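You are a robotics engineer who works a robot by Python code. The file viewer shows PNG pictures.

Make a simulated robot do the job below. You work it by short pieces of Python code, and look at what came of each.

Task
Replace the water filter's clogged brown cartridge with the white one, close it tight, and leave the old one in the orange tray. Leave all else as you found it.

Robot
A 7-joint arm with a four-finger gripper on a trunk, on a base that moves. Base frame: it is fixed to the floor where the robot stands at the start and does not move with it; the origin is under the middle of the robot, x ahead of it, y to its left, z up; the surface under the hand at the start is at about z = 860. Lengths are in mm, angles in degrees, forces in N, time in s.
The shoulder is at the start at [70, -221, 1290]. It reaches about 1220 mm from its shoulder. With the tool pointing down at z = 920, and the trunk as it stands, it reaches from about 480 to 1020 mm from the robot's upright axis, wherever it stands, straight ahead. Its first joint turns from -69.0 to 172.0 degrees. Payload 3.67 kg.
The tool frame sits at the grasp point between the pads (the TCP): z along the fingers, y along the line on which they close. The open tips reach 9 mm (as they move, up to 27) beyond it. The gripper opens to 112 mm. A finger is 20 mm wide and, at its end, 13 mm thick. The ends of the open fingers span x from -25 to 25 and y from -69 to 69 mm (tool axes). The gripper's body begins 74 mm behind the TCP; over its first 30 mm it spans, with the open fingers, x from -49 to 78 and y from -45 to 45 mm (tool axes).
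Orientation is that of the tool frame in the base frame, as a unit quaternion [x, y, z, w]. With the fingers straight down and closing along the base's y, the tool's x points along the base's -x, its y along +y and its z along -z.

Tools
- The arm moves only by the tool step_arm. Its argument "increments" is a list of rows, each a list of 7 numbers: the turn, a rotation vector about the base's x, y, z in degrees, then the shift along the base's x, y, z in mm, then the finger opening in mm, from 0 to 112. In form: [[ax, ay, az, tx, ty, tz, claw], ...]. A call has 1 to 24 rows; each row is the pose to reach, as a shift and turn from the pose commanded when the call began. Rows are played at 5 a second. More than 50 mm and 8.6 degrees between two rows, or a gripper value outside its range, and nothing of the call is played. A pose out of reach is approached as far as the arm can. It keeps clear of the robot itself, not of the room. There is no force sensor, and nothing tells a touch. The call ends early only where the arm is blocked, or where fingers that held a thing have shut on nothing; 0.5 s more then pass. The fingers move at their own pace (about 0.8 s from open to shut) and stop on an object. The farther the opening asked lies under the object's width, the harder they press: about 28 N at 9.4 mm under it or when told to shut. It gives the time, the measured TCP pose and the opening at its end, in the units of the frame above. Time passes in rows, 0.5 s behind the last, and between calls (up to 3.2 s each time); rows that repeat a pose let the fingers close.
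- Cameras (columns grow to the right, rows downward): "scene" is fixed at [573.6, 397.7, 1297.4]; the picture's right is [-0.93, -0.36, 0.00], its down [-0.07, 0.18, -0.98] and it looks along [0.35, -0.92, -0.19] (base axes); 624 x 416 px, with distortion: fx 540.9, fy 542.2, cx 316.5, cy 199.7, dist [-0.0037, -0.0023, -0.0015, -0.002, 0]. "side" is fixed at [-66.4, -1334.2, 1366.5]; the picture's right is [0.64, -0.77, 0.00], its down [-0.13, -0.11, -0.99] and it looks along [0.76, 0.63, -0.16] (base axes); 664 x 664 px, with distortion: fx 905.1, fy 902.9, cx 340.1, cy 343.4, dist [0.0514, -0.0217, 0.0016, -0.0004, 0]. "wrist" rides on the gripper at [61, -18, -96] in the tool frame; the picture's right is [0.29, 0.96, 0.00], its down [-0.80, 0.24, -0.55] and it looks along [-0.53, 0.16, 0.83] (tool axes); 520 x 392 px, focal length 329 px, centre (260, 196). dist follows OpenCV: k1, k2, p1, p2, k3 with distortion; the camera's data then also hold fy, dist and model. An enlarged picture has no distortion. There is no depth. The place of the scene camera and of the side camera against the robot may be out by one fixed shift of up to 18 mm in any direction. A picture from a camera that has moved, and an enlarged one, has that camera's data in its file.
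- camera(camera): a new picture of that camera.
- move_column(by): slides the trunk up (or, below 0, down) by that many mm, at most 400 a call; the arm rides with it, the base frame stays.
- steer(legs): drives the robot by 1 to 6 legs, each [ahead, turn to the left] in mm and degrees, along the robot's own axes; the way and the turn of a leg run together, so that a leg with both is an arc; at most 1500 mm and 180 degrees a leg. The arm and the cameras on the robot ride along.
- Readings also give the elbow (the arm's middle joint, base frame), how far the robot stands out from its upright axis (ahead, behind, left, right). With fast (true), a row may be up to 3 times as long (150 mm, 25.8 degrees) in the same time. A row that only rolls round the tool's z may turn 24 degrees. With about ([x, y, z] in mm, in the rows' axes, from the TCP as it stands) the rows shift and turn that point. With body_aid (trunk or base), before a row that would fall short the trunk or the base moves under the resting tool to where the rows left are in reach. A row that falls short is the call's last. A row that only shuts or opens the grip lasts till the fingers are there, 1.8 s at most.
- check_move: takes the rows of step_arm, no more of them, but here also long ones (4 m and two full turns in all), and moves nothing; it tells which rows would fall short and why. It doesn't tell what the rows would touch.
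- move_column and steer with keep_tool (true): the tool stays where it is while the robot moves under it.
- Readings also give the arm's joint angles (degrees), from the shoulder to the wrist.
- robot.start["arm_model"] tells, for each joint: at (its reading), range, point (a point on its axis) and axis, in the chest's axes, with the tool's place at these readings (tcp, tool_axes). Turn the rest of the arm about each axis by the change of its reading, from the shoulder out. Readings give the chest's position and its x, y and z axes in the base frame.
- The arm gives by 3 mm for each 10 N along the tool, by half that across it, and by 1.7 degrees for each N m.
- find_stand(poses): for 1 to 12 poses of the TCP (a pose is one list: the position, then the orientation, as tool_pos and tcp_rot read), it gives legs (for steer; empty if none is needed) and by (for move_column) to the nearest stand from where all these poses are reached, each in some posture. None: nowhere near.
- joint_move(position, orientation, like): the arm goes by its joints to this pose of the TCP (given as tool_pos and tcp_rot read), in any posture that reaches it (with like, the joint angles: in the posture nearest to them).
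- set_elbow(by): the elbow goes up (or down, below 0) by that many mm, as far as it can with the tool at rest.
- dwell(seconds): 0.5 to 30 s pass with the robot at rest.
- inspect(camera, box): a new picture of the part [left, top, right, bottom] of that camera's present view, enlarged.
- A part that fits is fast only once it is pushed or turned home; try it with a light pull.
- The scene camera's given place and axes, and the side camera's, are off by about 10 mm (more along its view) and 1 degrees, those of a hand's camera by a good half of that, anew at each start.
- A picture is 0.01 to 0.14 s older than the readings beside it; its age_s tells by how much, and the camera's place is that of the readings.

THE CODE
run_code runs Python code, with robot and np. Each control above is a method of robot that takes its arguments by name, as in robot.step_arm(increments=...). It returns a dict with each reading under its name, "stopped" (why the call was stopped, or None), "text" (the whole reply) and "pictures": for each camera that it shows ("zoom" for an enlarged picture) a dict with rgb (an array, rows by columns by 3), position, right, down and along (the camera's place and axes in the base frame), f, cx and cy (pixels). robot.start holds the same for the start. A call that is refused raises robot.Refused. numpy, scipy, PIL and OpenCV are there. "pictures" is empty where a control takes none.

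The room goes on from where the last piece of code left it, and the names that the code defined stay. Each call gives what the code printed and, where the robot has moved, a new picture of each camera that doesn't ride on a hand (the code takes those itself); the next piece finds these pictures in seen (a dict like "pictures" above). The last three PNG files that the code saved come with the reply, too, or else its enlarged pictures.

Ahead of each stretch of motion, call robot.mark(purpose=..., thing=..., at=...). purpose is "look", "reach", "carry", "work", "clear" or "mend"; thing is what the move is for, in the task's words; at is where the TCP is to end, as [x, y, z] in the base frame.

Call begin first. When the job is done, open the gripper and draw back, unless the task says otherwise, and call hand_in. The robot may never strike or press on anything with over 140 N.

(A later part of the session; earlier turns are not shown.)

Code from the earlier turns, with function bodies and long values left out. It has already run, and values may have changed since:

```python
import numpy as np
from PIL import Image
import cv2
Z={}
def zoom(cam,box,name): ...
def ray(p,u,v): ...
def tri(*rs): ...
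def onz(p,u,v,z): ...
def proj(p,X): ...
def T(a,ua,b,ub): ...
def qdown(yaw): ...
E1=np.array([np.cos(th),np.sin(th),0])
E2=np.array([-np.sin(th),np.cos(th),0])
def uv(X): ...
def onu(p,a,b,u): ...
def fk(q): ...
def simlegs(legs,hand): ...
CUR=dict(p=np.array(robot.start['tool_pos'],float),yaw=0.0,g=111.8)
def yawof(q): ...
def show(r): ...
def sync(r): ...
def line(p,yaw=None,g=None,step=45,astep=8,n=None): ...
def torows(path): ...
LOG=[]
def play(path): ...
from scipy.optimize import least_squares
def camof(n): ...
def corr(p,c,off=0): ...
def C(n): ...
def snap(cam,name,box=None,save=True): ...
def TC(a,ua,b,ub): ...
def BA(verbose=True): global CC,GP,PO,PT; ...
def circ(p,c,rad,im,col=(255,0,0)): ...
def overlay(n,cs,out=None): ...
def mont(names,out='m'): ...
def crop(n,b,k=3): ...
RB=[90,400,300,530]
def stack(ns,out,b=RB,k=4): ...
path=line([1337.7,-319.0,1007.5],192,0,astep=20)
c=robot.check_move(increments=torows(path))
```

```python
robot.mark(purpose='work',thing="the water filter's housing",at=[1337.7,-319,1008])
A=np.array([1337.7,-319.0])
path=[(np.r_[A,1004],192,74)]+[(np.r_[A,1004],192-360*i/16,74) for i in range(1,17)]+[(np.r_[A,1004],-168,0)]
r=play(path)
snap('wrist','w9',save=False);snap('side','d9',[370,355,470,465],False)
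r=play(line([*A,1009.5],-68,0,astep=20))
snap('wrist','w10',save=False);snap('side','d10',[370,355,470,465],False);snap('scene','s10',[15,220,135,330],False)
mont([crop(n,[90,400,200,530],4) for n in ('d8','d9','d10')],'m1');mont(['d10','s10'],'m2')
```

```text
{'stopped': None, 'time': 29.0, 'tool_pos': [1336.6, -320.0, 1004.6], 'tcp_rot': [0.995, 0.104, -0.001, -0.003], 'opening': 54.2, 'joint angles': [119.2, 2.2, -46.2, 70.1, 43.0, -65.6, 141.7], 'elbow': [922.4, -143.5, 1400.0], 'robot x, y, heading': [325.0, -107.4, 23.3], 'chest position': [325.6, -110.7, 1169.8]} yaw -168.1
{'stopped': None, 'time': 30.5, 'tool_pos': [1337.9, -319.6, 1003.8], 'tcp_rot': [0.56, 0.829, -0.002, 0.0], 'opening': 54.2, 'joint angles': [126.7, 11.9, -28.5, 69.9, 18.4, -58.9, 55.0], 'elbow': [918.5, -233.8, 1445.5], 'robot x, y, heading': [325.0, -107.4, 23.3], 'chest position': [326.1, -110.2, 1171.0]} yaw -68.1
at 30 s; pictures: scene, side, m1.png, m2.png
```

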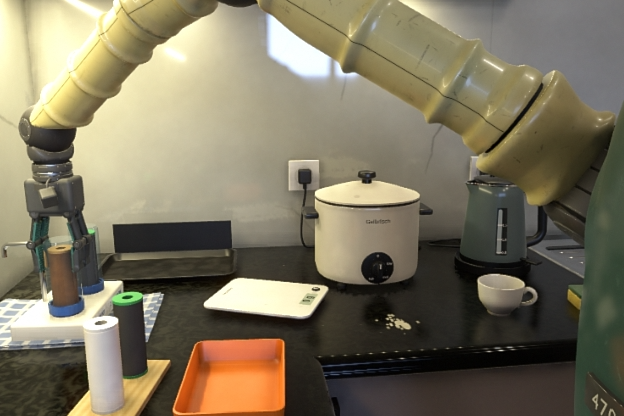

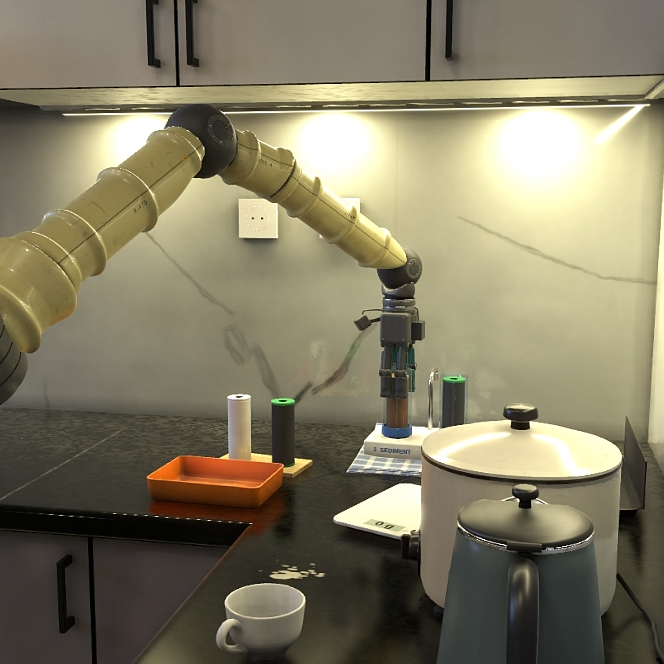

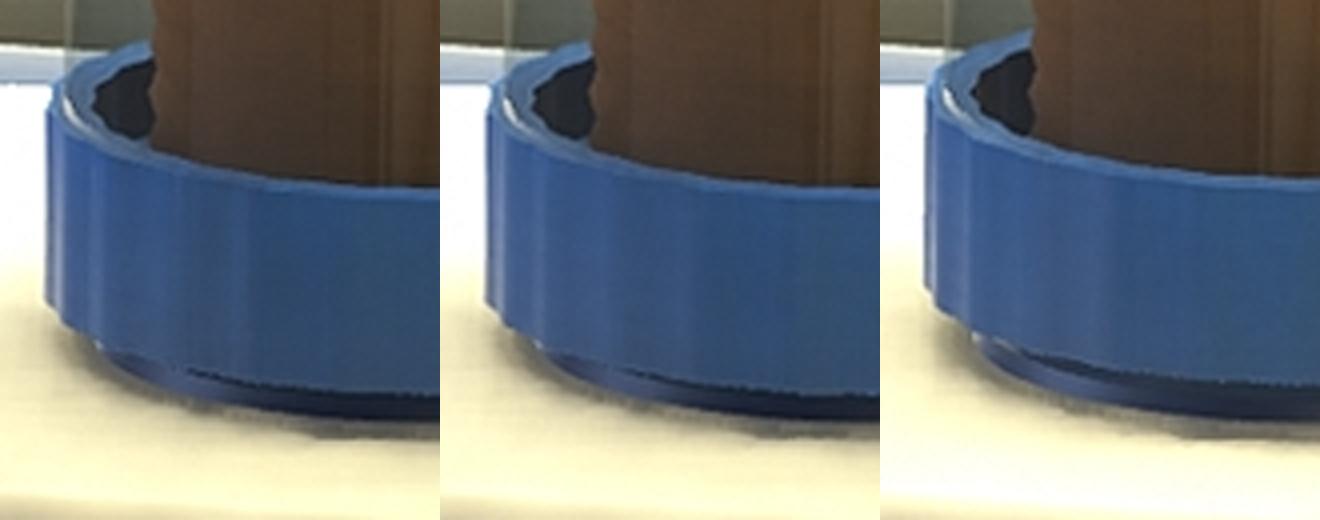

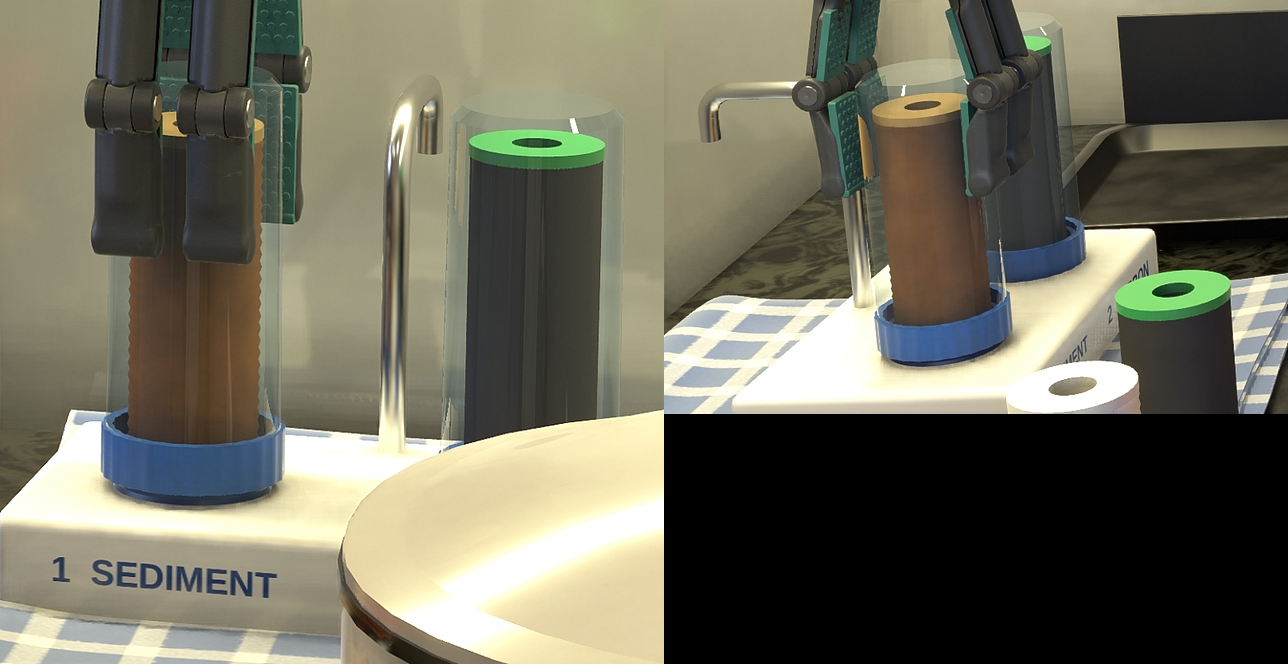

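```python
def ringtop(n):
    a=Z[n]['rgb'][330:520,180:206].astype(float).mean(1);d=a[:,2]-a[:,0]
    i=np.argmax(d>25);lo=d[i-10:i-5].mean();hi=d[i+2:i+5].mean();m=(lo+hi)/2
    j=i-5+np.argmax(d[i-5:]>m);return 330+j-1+(m-d[j-1])/(d[j]-d[j-1])
R0=ringtop('d1')
def rise(n): return (R0-ringtop(n))/2.97
print([(n,round(rise(n),2)) for n in ('d4','d5','d6','d7','d8','d9','d10')])
robot.mark(purpose='work',thing="the water filter's housing",at=[1337.7,-319,1010])
for k,(y,z) in enumerate([(22,1009.5),(107,1010),(190,1010.5)]):
    r=play(line([*A,z],y,0,astep=22))
    n='d%d'%(11+k);snap('side',n,[370,355,470,465],False)
    exp=(370+168+y)/120;print(n,rise(n),exp)
    if abs(rise(n)-exp)>0.7: break
snap('scene','s11',[15,220,135,330],False)
mont([crop(m,[90,400,200,530],4) for m in ('d10',n)],'m1');mont([n,'s11'],'m2')
```

```text
[('d4', np.float64(-0.08)), ('d5', np.float64(0.18)), ('d6', np.float64(0.99)), ('d7', np.float64(1.78)), ('d8', np.float64(2.96)), ('d9', np.float64(2.95)), ('d10', np.float64(3.78))]
{'stopped': None, 'time': 32.0, 'tool_pos': [1337.1, -319.3, 1006.9], 'tcp_rot': [-0.191, 0.982, -0.001, 0.0], 'opening': 54.2, 'joint angles': [131.3, 23.6, -10.9, 70.3, -8.2, -57.4, -19.3], 'elbow': [910.0, -330.2, 1456.5], 'robot x, y, heading': [325.0, -107.4, 23.3], 'chest position': [326.2, -110.2, 1171.1]} yaw 22.0
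d11 4.156358958026282 4.666666666666667
{'stopped': None, 'time': 33.3, 'tool_pos': [1336.1, -319.8, 1006.1], 'tcp_rot': [0.805, -0.594, -0.001, -0.002], 'opening': 54.2, 'joint angles': [132.1, 34.9, 5.6, 70.5, -30.9, -61.2, -91.5], 'elbow': [908.0, -421.3, 1433.3], 'robot x, y, heading': [324.9, -107.4, 23.3], 'chest position': [325.6, -110.0, 1171.1]} yaw 107.2
d12 4.781742463177697 5.375
{'stopped': None, 'time': 34.5, 'tool_pos': [1335.8, -320.5, 1007.0], 'tcp_rot': [0.996, 0.09, -0.002, 0.002], 'opening': 54.2, 'joint angles': [129.6, 42.9, 19.9, 70.2, -46.8, -67.5, -166.5], 'elbow': [911.1, -474.7, 1390.2], 'robot x, y, heading': [324.9, -107.4, 23.3], 'chest position': [325.7, -110.2, 1169.9]} yaw -169.7
d13 5.536038340937729 6.066666666666666
at 35 s; pictures: scene, side, m1.png, m2.png
```

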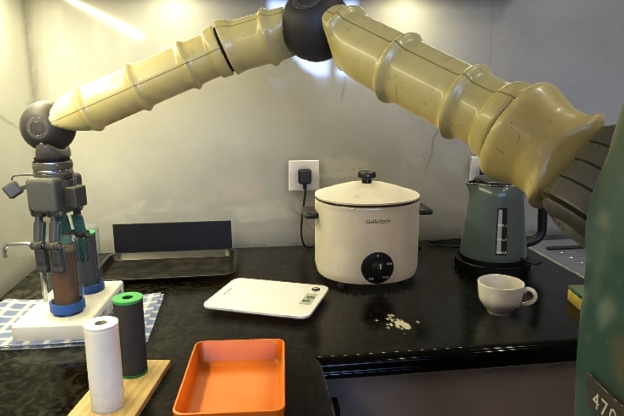

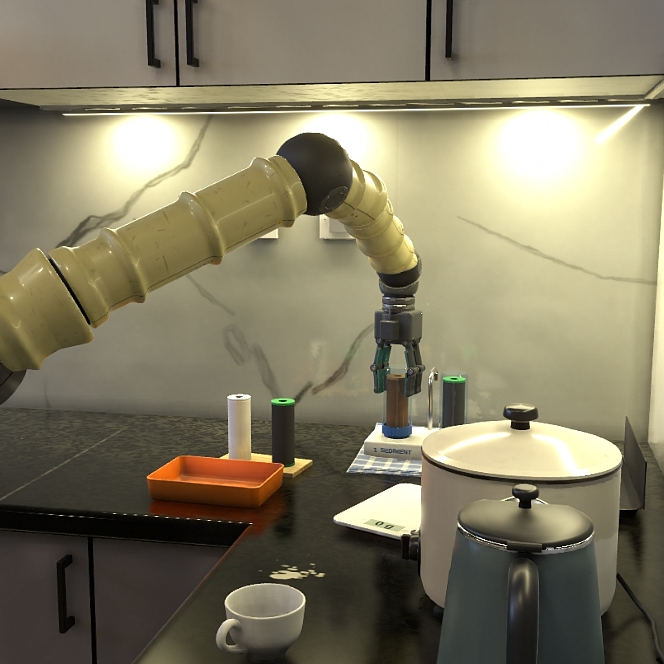

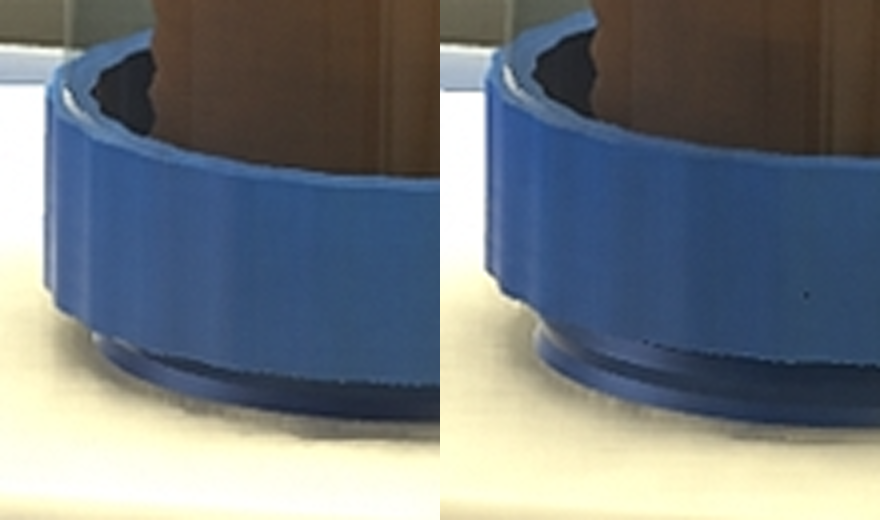

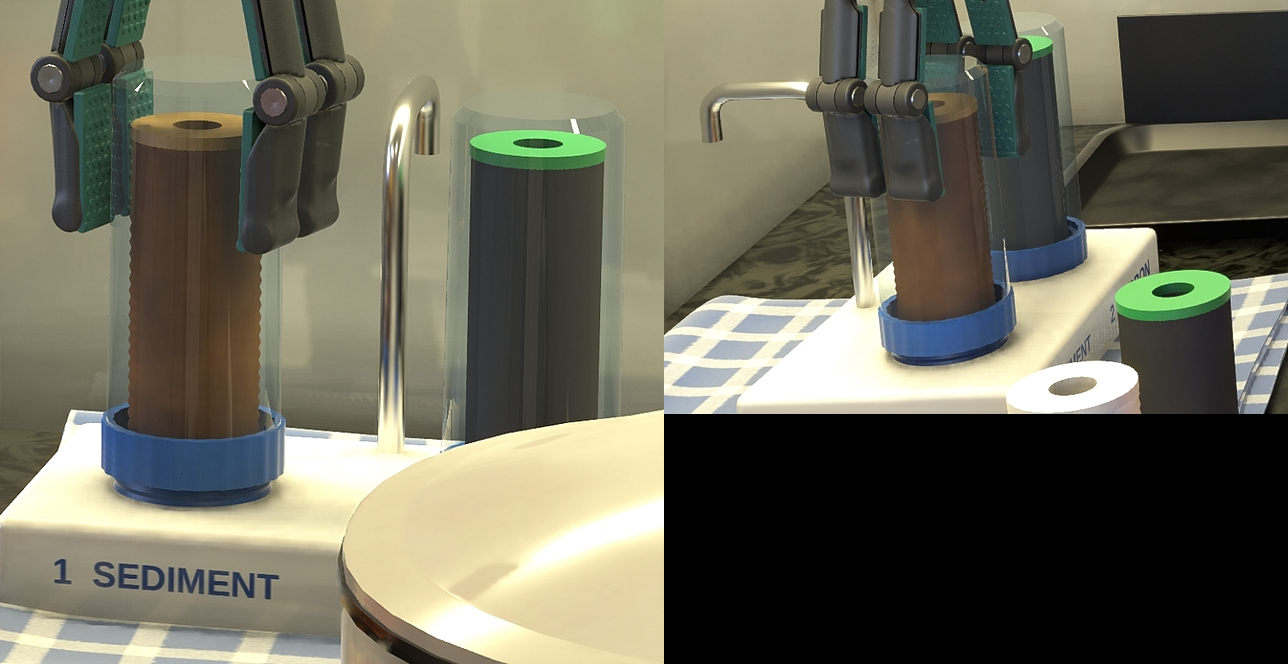

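```python
robot.mark(purpose='work',thing="the water filter's housing",at=[1337.7,-319,1012])
path=[(np.r_[A,1007],190,74)]+[(np.r_[A,1007],190-358*i/16,74) for i in range(1,17)]+[(np.r_[A,1007],-168,0)]
r=play(path)
snap('wrist','w14',save=False);snap('side','d14',[370,355,470,465],False);r0=rise('d14');print(r0)
if abs(r0-5.54)<0.6:
  for k,(y,z) in enumerate([(-58,1011),(62,1012),(190,1013)]):
    r=play(line([*A,z],y,0,astep=22))
    n='d%d'%(15+k);snap('side',n,[370,355,470,465],False)
    exp=r0+(168+y)/120;print(n,rise(n),exp)
    if abs(rise(n)-exp)>0.5: break
else: n='d14'
snap('scene','s15',[15,220,135,330],False)
mont([crop(m,[90,400,200,530],4) for m in ('d13','d14',n)],'m1');mont([n,'s15'],'m2')
```

```text
{'stopped': None, 'time': 39.3, 'tool_pos': [1335.7, -320.4, 1006.7], 'tcp_rot': [0.995, 0.104, -0.003, 0.0], 'opening': 54.2, 'joint angles': [119.5, 2.3, -46.2, 70.0, 42.4, -65.9, 142.1], 'elbow': [922.1, -144.7, 1401.2], 'robot x, y, heading': [324.9, -107.4, 23.3], 'chest position': [326.6, -110.6, 1170.0]} yaw -168.1
5.524389093862781
{'stopped': None, 'time': 40.7, 'tool_pos': [1337.6, -319.8, 1008.8], 'tcp_rot': [0.485, 0.874, -0.001, 0.001], 'opening': 54.2, 'joint angles': [127.8, 13.1, -26.5, 70.3, 15.2, -58.2, 46.8], 'elbow': [915.3, -244.1, 1448.1], 'robot x, y, heading': [325.0, -107.4, 23.3], 'chest position': [327.2, -111.7, 1169.5]} yaw -58.1
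d15 6.482658959574183 6.441055760529448
{'stopped': None, 'time': 42.3, 'tool_pos': [1335.3, -318.4, 1009.2], 'tcp_rot': [-0.517, 0.856, -0.005, 0.0], 'opening': 54.2, 'joint angles': [132.3, 28.9, -3.1, 70.3, -20.0, -59.0, -52.6], 'elbow': [908.6, -376.2, 1452.5], 'robot x, y, heading': [324.9, -107.4, 23.3], 'chest position': [326.9, -111.3, 1169.6]} yaw 62.3
d16 7.474710296227066 7.441055760529448
{'stopped': None, 'time': 44.1, 'tool_pos': [1336.2, -320.4, 1012.5], 'tcp_rot': [0.996, 0.086, 0.0, -0.002], 'opening': 54.2, 'joint angles': [129.8, 43.1, 20.1, 70.0, -46.6, -67.8, -166.6], 'elbow': [908.7, -478.6, 1393.2], 'robot x, y, heading': [325.0, -107.4, 23.3], 'chest position': [326.8, -110.5, 1170.1]} yaw -170.1
d17 8.647444439905524 8.507722427196114
at 44 s; pictures: scene, side, m1.png, m2.png
```

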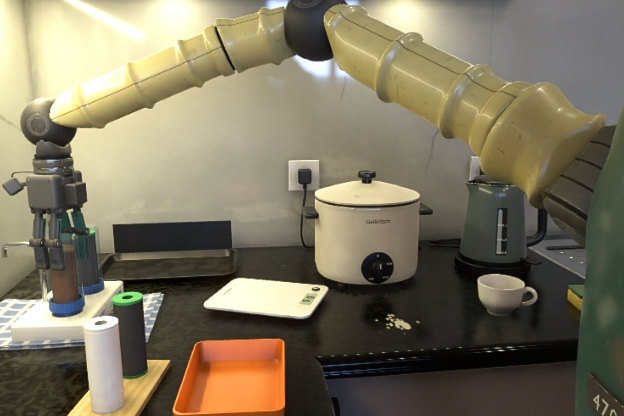

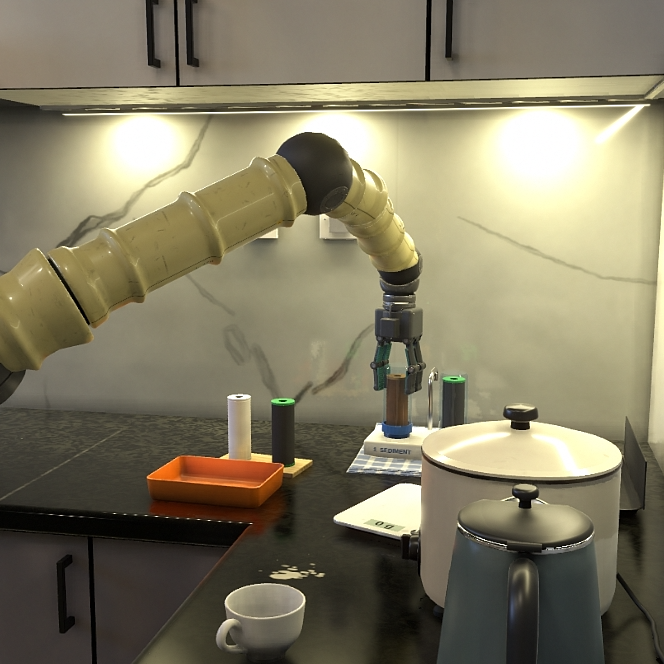

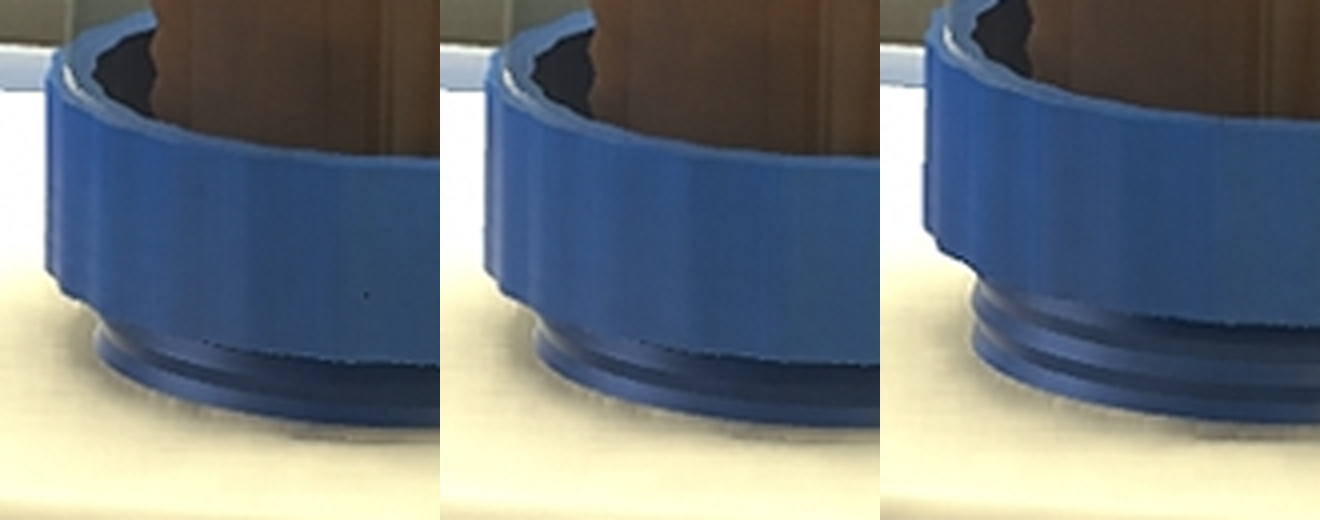

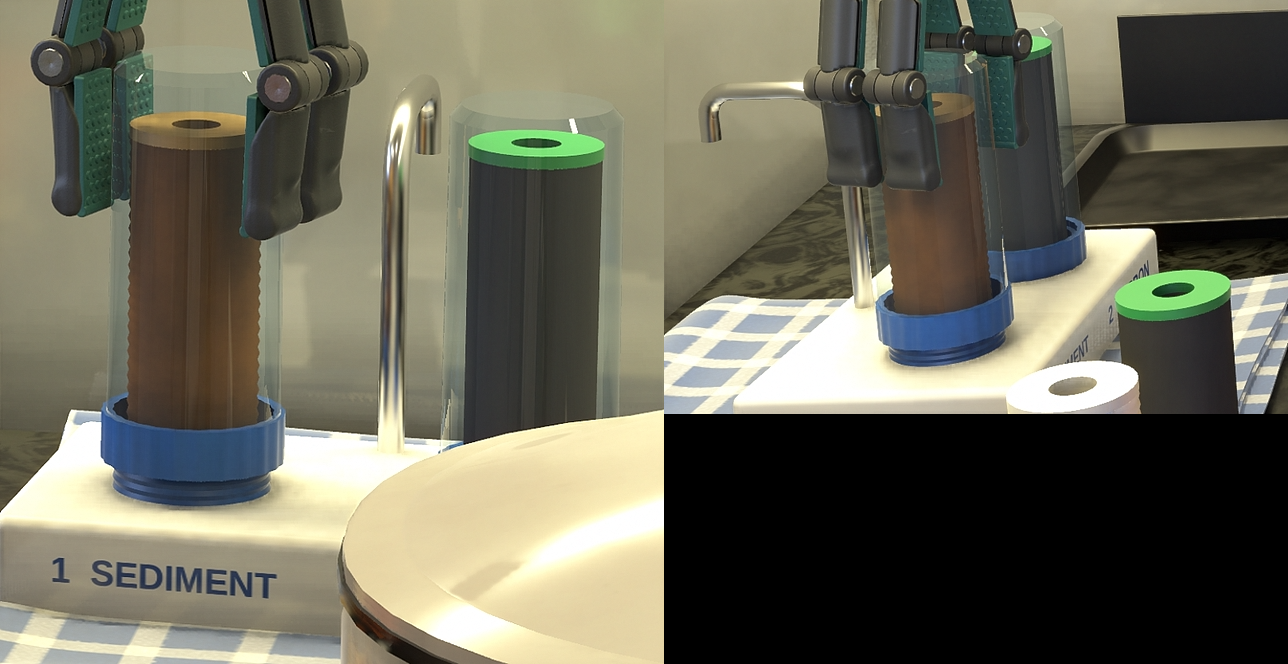

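```python
robot.mark(purpose='work',thing="the water filter's housing",at=[1337.7,-319,1016])
r=play([(np.r_[A,1016],190,0)])
snap('side','d18',[370,355,470,465],False);print(rise('d18'))
mont([crop(m,[0,30,400,620],1) for m in ('d14','d17','d18')],'m1')
```

```text
{'stopped': None, 'time': 45.4, 'tool_pos': [1335.4, -318.3, 1016.3], 'tcp_rot': [0.996, 0.087, -0.001, -0.003], 'opening': 53.9, 'joint angles': [130.1, 43.0, 20.1, 70.0, -46.4, -68.1, -166.6], 'elbow': [906.7, -475.0, 1392.8], 'robot x, y, heading': [324.9, -107.4, 23.3], 'chest position': [326.7, -110.6, 1170.0]} yaw -170.0
11.998000519843297
at 45 s; pictures: scene, side, m1.png
```

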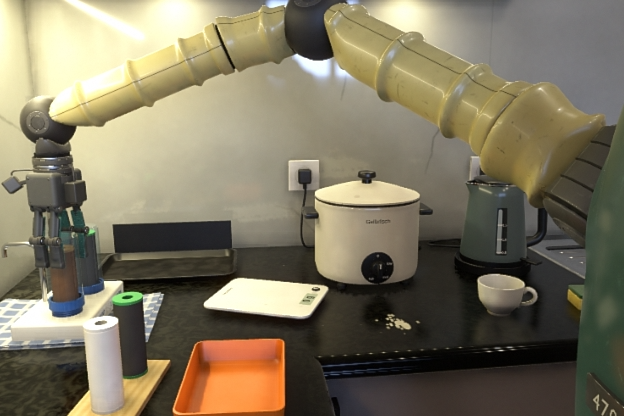

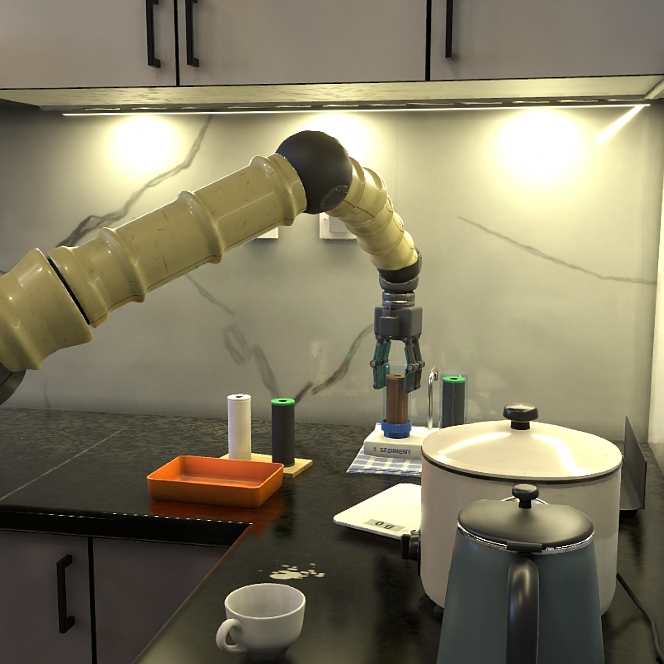

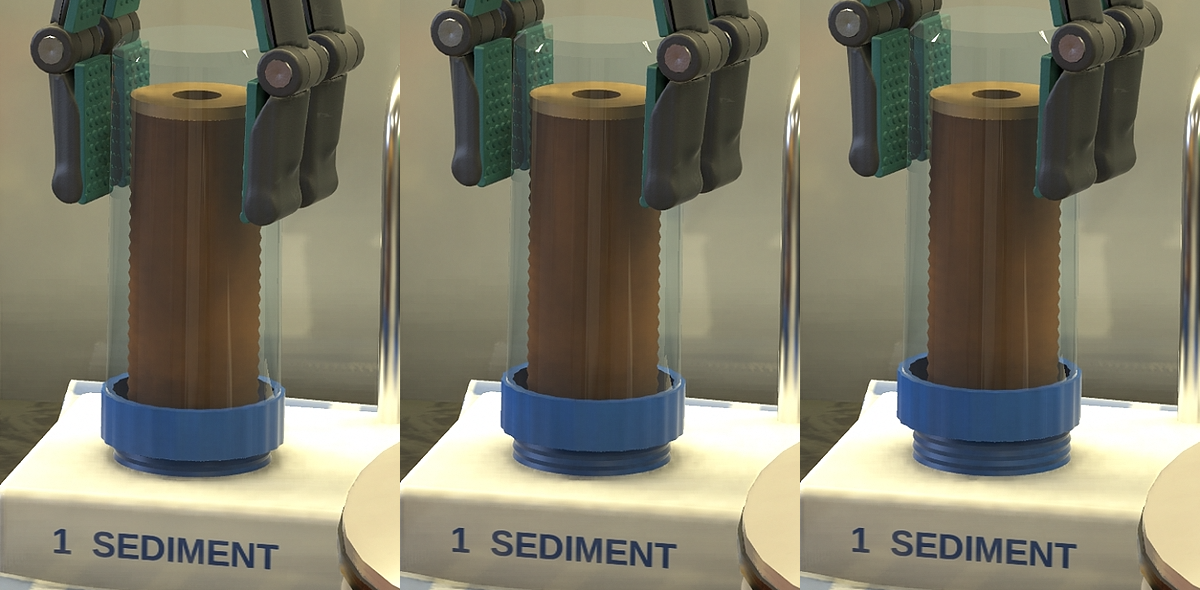

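```python
print('cloth',[uv(onz(C('w2'),*p,863)) for p in [(353,302),(195,235),(149,314)]],'board',[uv(onz(C('w2'),*p,871)) for p in [(261,90),(310,133),(186,183)]])
H=(1045*E1-705*E2)[:2];print(H)
def spline(wps,yaw=None,g=None,vmax=42,v0=14,v1=8,acc=14,rad=25):
    # polyline with rounded corners, eased speed
    P=[CUR['p']]+[np.array(w,float) for w in wps];pts=[P[0]]
    for a,b,c in zip(P,P[1:],P[2:]):
        q=min(rad,np.linalg.norm(a-b)/2,np.linalg.norm(c-b)/2)
        s=b+(a-b)/np.linalg.norm(a-b)*q;e=b+(c-b)/np.linalg.norm(c-b)*q
        pts+=[(1-t)**2*s+2*t*(1-t)*b+t*t*e for t in np.linspace(0,1,9)]
    pts=np.array(pts+[P[-1]]);L=np.r_[0,np.cumsum(np.linalg.norm(np.diff(pts,axis=0),axis=1))]
    yaw=CUR['yaw'] if yaw is None else yaw;g=CUR['g'] if g is None else g
    if abs(yaw-CUR['yaw'])>0: vmax=min(vmax,8.2*L[-1]/abs(yaw-CUR['yaw']))
    for n in range(1,80):
        v=np.minimum(vmax,np.minimum(v0+acc*np.arange(n),v1+acc*np.arange(n)[::-1]))
        if v.sum()>=L[-1]: break
    s=np.cumsum(v)/v.sum()*L[-1]
    return [(np.array([np.interp(t,L,pts[:,k]) for k in range(3)]),CUR['yaw']+(yaw-CUR['yaw'])*t/L[-1],g) for t in s]
A2=A+[0.6,-0.7]
path=spline([[*A2,1165],[*H,1165],[*H,985]],yaw=180,v0=8,acc=10,rad=35)
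print(len(path));c=robot.check_move(increments=torows(path));print(c['text'])
cl=uv(onz(C('w2'),353,302,863))
if 'every row' in c['text'] and cl[1]<-750:
    robot.mark(purpose='carry',thing="the water filter's housing",at=[*map(float,H),965])
    r=play(path)
    snap('side','d19',[290,360,400,470]);snap('scene','s19',[0,230,130,380]);snap('wrist','w19')
```

```text
cloth [array([1210.6, -849.1,  863. ]), array([ 880.2, -844.6,  863. ]), array([  882.7, -1074.4,   863. ])] board [array([ 856.1, -586.7,  871. ]), array([ 940. , -603.2,  871. ]), array([ 828.2, -754.7,  871. ])]
[1254.1 -127.5]
16
every row is in reach
{'stopped': None, 'time': 49.0, 'tool_pos': [1252.4, -126.0, 985.0], 'tcp_rot': [1.0, 0.001, -0.003, -0.001], 'opening': 53.9, 'joint angles': [130.8, 31.2, 20.6, 84.2, -43.2, -58.2, -140.1], 'elbow': [913.6, -378.8, 1439.3], 'robot x, y, heading': [324.9, -107.4, 23.3], 'chest position': [327.1, -110.4, 1170.1]} yaw -179.9
at 49 s; pictures: scene, side, d19.png, s19.png, w19.png
```

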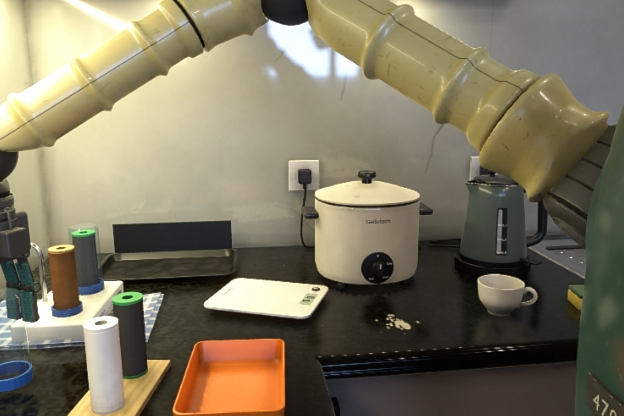

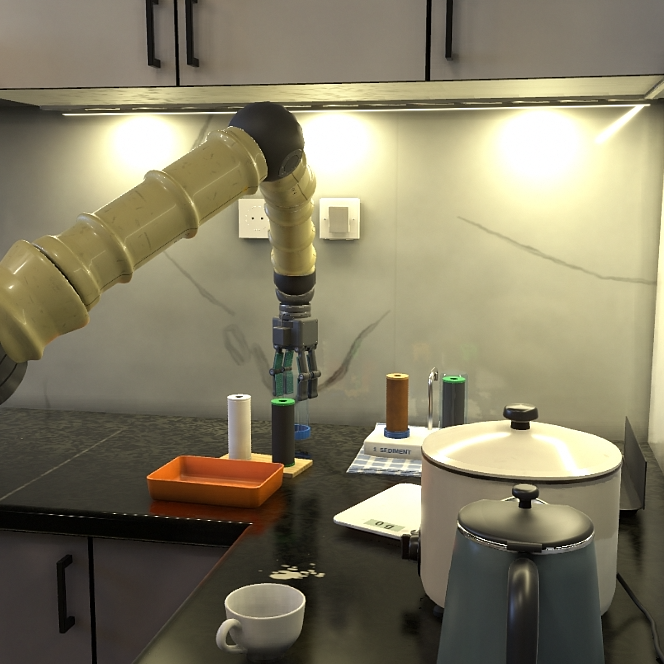

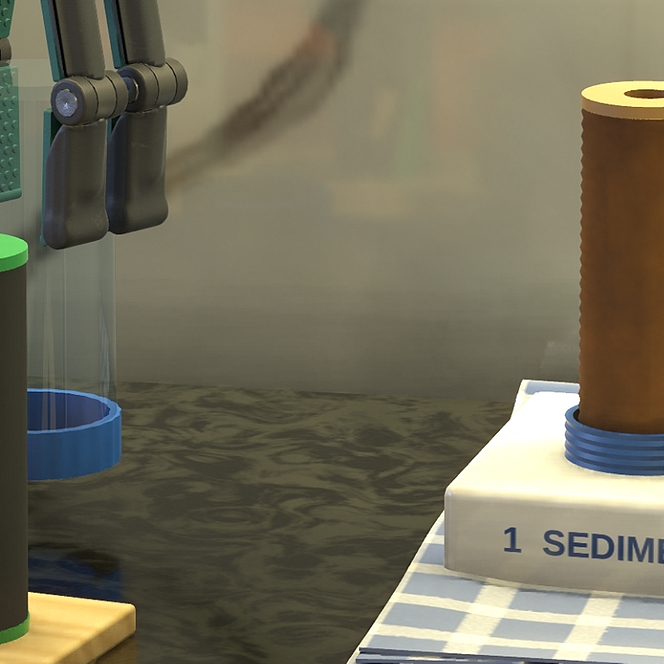

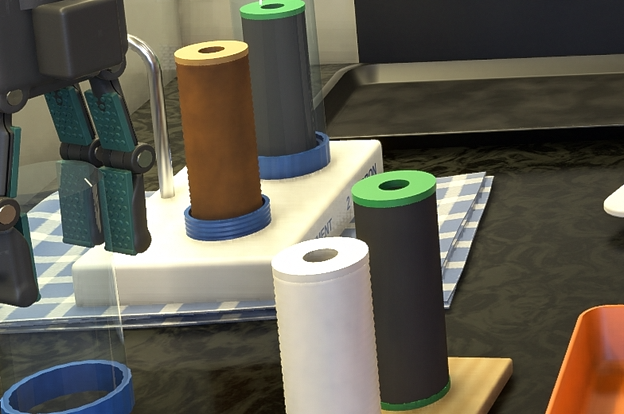

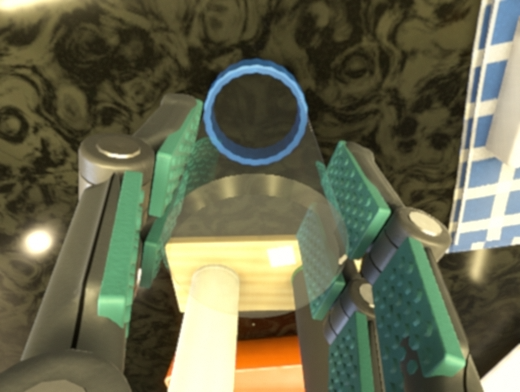

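```python
snap('side','d20',[370,355,470,465],False);snap('scene','s20',[15,220,135,330],False)
def hole(n,u,v,w=34,h=9):
    a=Z[n]['rgb'][v-h:v+h+1,u-w:u+w+1].astype(float).mean(2)
    t=(np.percentile(a,75)+a[h-1:h+2,w-3:w+4].mean())/2
    m=(a<t).astype(np.uint8);k,l,st,ce=cv2.connectedComponentsWithStats(m)
    i=l[h,w];return ce[i]+[u-w,v-h]
a,b=hole('d1',198,123),hole('s1',257,105,26,7);print(a,b,TC('d1',a,'s1',b))
a,b=hole('d20',197,124),hole('s20',258,105,26,7);B,e=TC('d20',a,'s20',b);print(a,b,B,e)
assert np.linalg.norm(B[:2]-A)<4
r=play([(np.r_[H,z],180,0) for z in (975,968,965)])
snap('wrist','w21',save=False);snap('side','d21',[250,360,360,470],False)
robot.mark(purpose='clear',thing="the water filter's housing",at=[*map(float,H),1075])
r=play([(np.r_[H,965],180,76)])
BC=B[:2]+[0.5,-0.5]
robot.mark(purpose='reach',thing="the clogged brown cartridge",at=[*map(float,BC),995])
r=play(spline([[*H,1085],[*BC,1085],[*BC,995]],v0=15,acc=14,rad=30))
snap('wrist','w22',save=False);snap('side','d22',[370,355,470,465],False);snap('scene','s22',[15,220,135,330],False)
mont(['w21','d21'],'m1');mont(['w22','d22','s22'],'m2')
```

```text
[197.5 123.1] [256.7 105. ] (array([1338.3, -318.5, 1018.1]), [0.0, 0.0])
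[195.8 123.9] [259.5 105.1] [1336.9 -318.9 1018.1] [0.1, 0.1]
{'stopped': None, 'time': 50.1, 'tool_pos': [1251.6, -126.2, 968.1], 'tcp_rot': [1.0, 0.001, -0.002, -0.001], 'opening': 53.9, 'joint angles': [129.5, 31.2, 20.4, 84.3, -43.5, -56.7, -140.0], 'elbow': [920.5, -373.4, 1432.7], 'robot x, y, heading': [324.9, -107.4, 23.3], 'chest position': [326.6, -110.3, 1170.1]} yaw -179.9
{'stopped': None, 'time': 50.9, 'tool_pos': [1251.9, -125.7, 968.4], 'tcp_rot': [1.0, -0.003, -0.002, -0.001], 'opening': 76.3, 'joint angles': [129.5, 31.1, 20.4, 84.2, -43.3, -56.7, -139.6], 'elbow': [916.2, -377.8, 1429.0], 'robot x, y, heading': [324.9, -107.4, 23.3], 'chest position': [326.7, -110.3, 1170.1]} yaw 179.7
{'stopped': None, 'time': 53.8, 'tool_pos': [1333.8, -317.4, 995.3], 'tcp_rot': [1.0, -0.003, -0.002, 0.0], 'opening': 76.3, 'joint angles': [129.4, 42.1, 18.2, 70.6, -44.8, -65.9, -156.8], 'elbow': [911.4, -469.1, 1395.0], 'robot x, y, heading': [325.0, -107.4, 23.3], 'chest position': [325.8, -109.9, 1168.7]} yaw 179.7
at 54 s; pictures: scene, side, m1.png, m2.png
```

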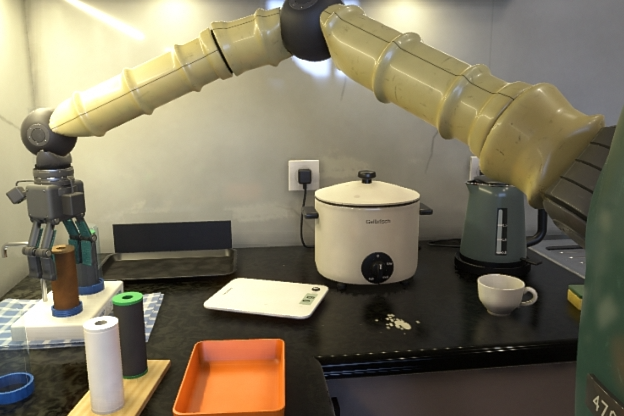

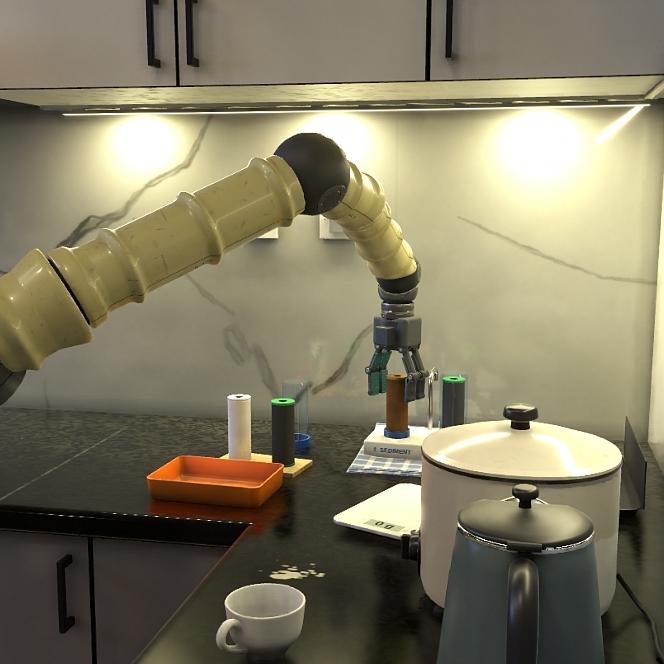

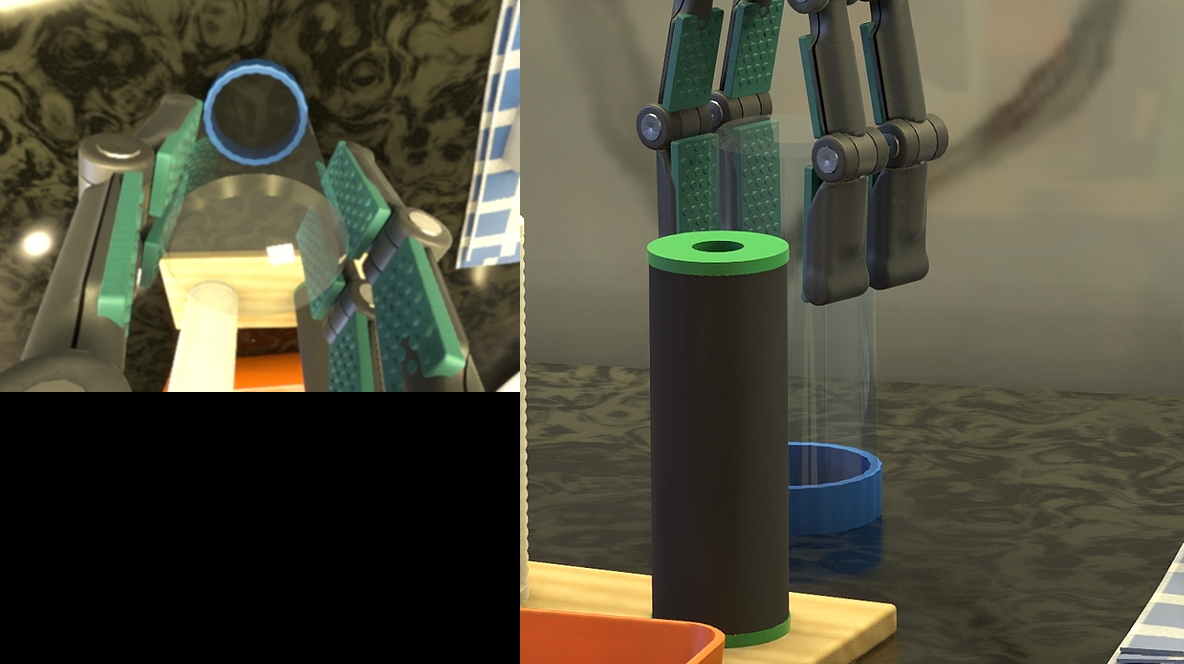

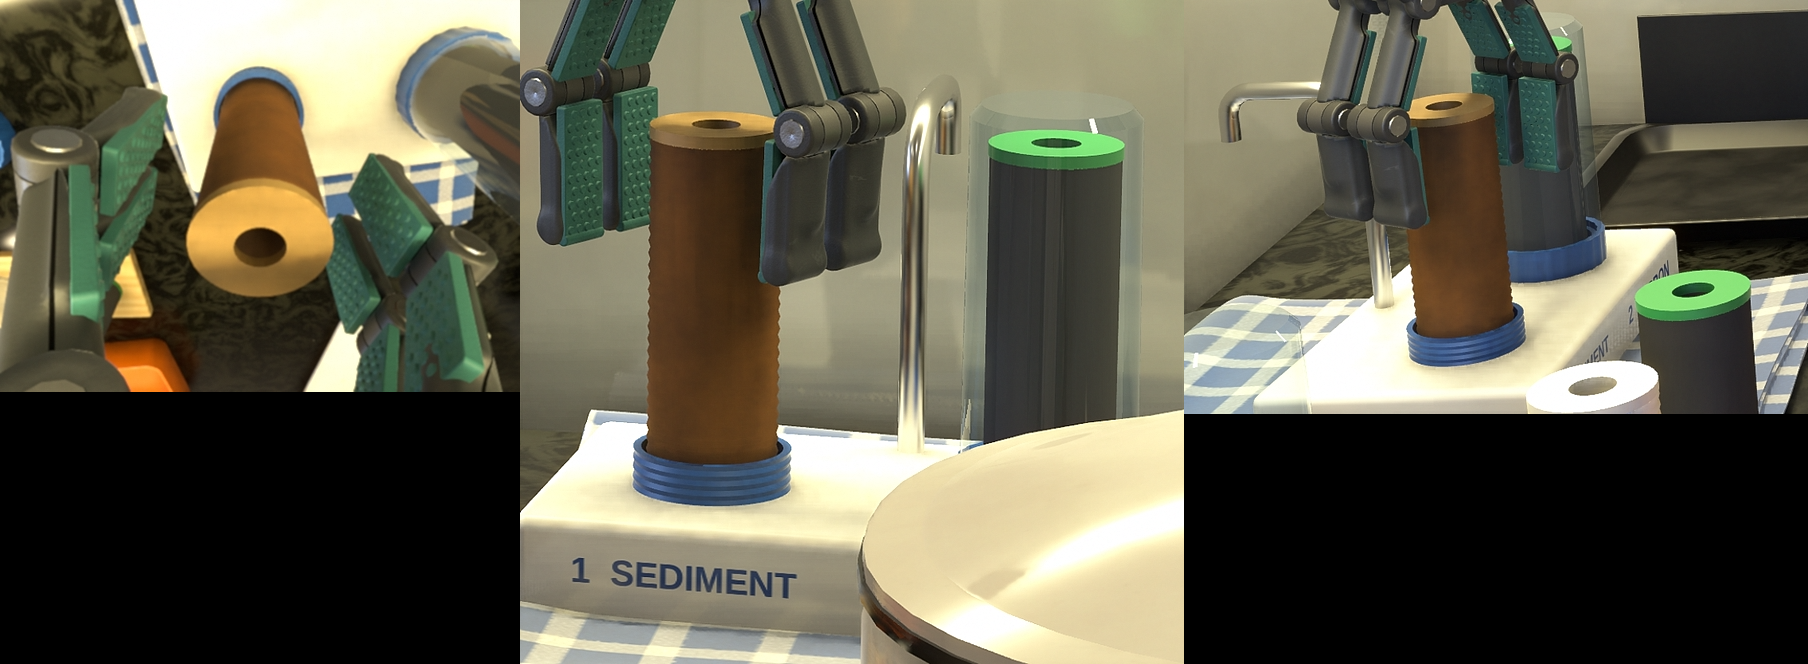

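```python
def wtool(n,rr):
    # corrected wrist camera expressed relative to the TCP (base axes)
    p=C(n);p['position']=p['position']-np.array(rr['tool_pos']);return p
print('w4',onz(wtool('w4',LOG[2]),255.5,237,1018.1-1001.6),LOG[2]['tool_pos'])
snap('wrist','w22a',[170,50,350,310])
print('w22',onz(wtool('w22',r),260,247,1018.1-995.3))
def fitcirc(p,pts,rad=None,z=None):
    def f(x):
        zz=x[2] if z is None else z;rr=x[2] if rad is None else rad
        return [np.linalg.norm(onz(p,u,v,zz)[:2]-x[:2])-rr for u,v in pts]
    z0=z if z is not None else p['position'][2]-100
    c=np.mean([onz(p,u,v,z0) for u,v in pts],0)
    s=least_squares(f,[c[0],c[1],z0 if z is None else 20]);return s.x,np.abs(s.fun).max()
print(fitcirc(wtool('w22',r),[(186.5,241),(334,241),(260,296.5),(260,188)],rad=21.5))
print('knuckles',TC('d22',(15,93),'s22',(1400-1184,123)),TC('d22',(791-520,132),'s22',(1567-1184,68)))
```

```text
w4 [ 1.1  1.6 16.5] [1336.7, -319.5, 1001.6]
w22 [ 1.5 -1.8 22.8]
(array([ 0.3, -2.3, 22.1]), np.float64(0.26472425086154416))
knuckles (array([1308. , -267.4, 1026.5]), [0.6, 0.6]) (array([1308.7, -368.6, 1026.1]), [0.1, 0.1])
at 54 s; pictures: w22a.png
```

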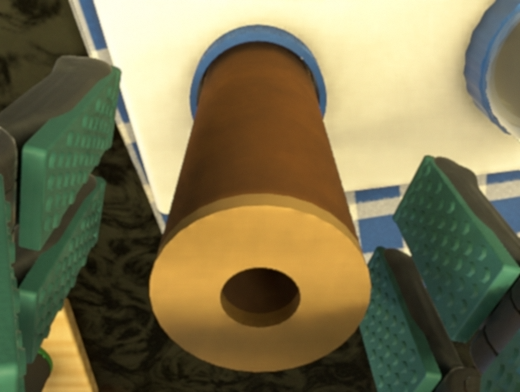

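```python
BC=BC+[2.3,-1.2]
robot.mark(purpose='reach',thing="the clogged brown cartridge",at=[1337,-319,995])
r=play([(np.r_[BC,995],180,55),(np.r_[BC,995],180,0)]);RB_grip=r
snap('wrist','w23',save=False);snap('wrist','w23a',[170,50,350,310],False);snap('side','d23',[370,355,470,465],False);snap('scene','s23',[15,220,135,330],False)
robot.mark(purpose='work',thing="the clogged brown cartridge",at=[1337,-319,1020])
r=play([(np.r_[BC,z],180,0) for z in (998,1003,1010,1020)])
snap('wrist','w24',save=False);snap('wrist','w24a',[170,50,350,310],False);snap('side','d24',[370,355,470,465],False);snap('scene','s24',[15,220,135,330],False)
mont(['w23a','d23','s23'],'m1');mont(['w24a','d24','s24'],'m2')
```

```text
{'stopped': None, 'time': 54.9, 'tool_pos': [1335.2, -320.4, 995.4], 'tcp_rot': [1.0, -0.002, 0.0, -0.003], 'opening': 40.6, 'joint angles': [129.4, 42.3, 18.1, 70.5, -44.9, -65.6, -157.0], 'elbow': [910.4, -469.2, 1390.2], 'robot x, y, heading': [325.0, -107.4, 23.3], 'chest position': [326.1, -110.0, 1168.7]} yaw 179.8
{'stopped': None, 'time': 56.1, 'tool_pos': [1336.4, -319.8, 1019.1], 'tcp_rot': [1.0, -0.002, 0.001, -0.003], 'opening': 40.6, 'joint angles': [130.9, 42.0, 18.1, 69.9, -44.5, -67.4, -157.3], 'elbow': [905.3, -471.8, 1402.7], 'robot x, y, heading': [325.0, -107.4, 23.3], 'chest position': [326.0, -109.9, 1168.7]} yaw 179.8
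at 56 s; pictures: scene, side, m1.png, m2.png
```

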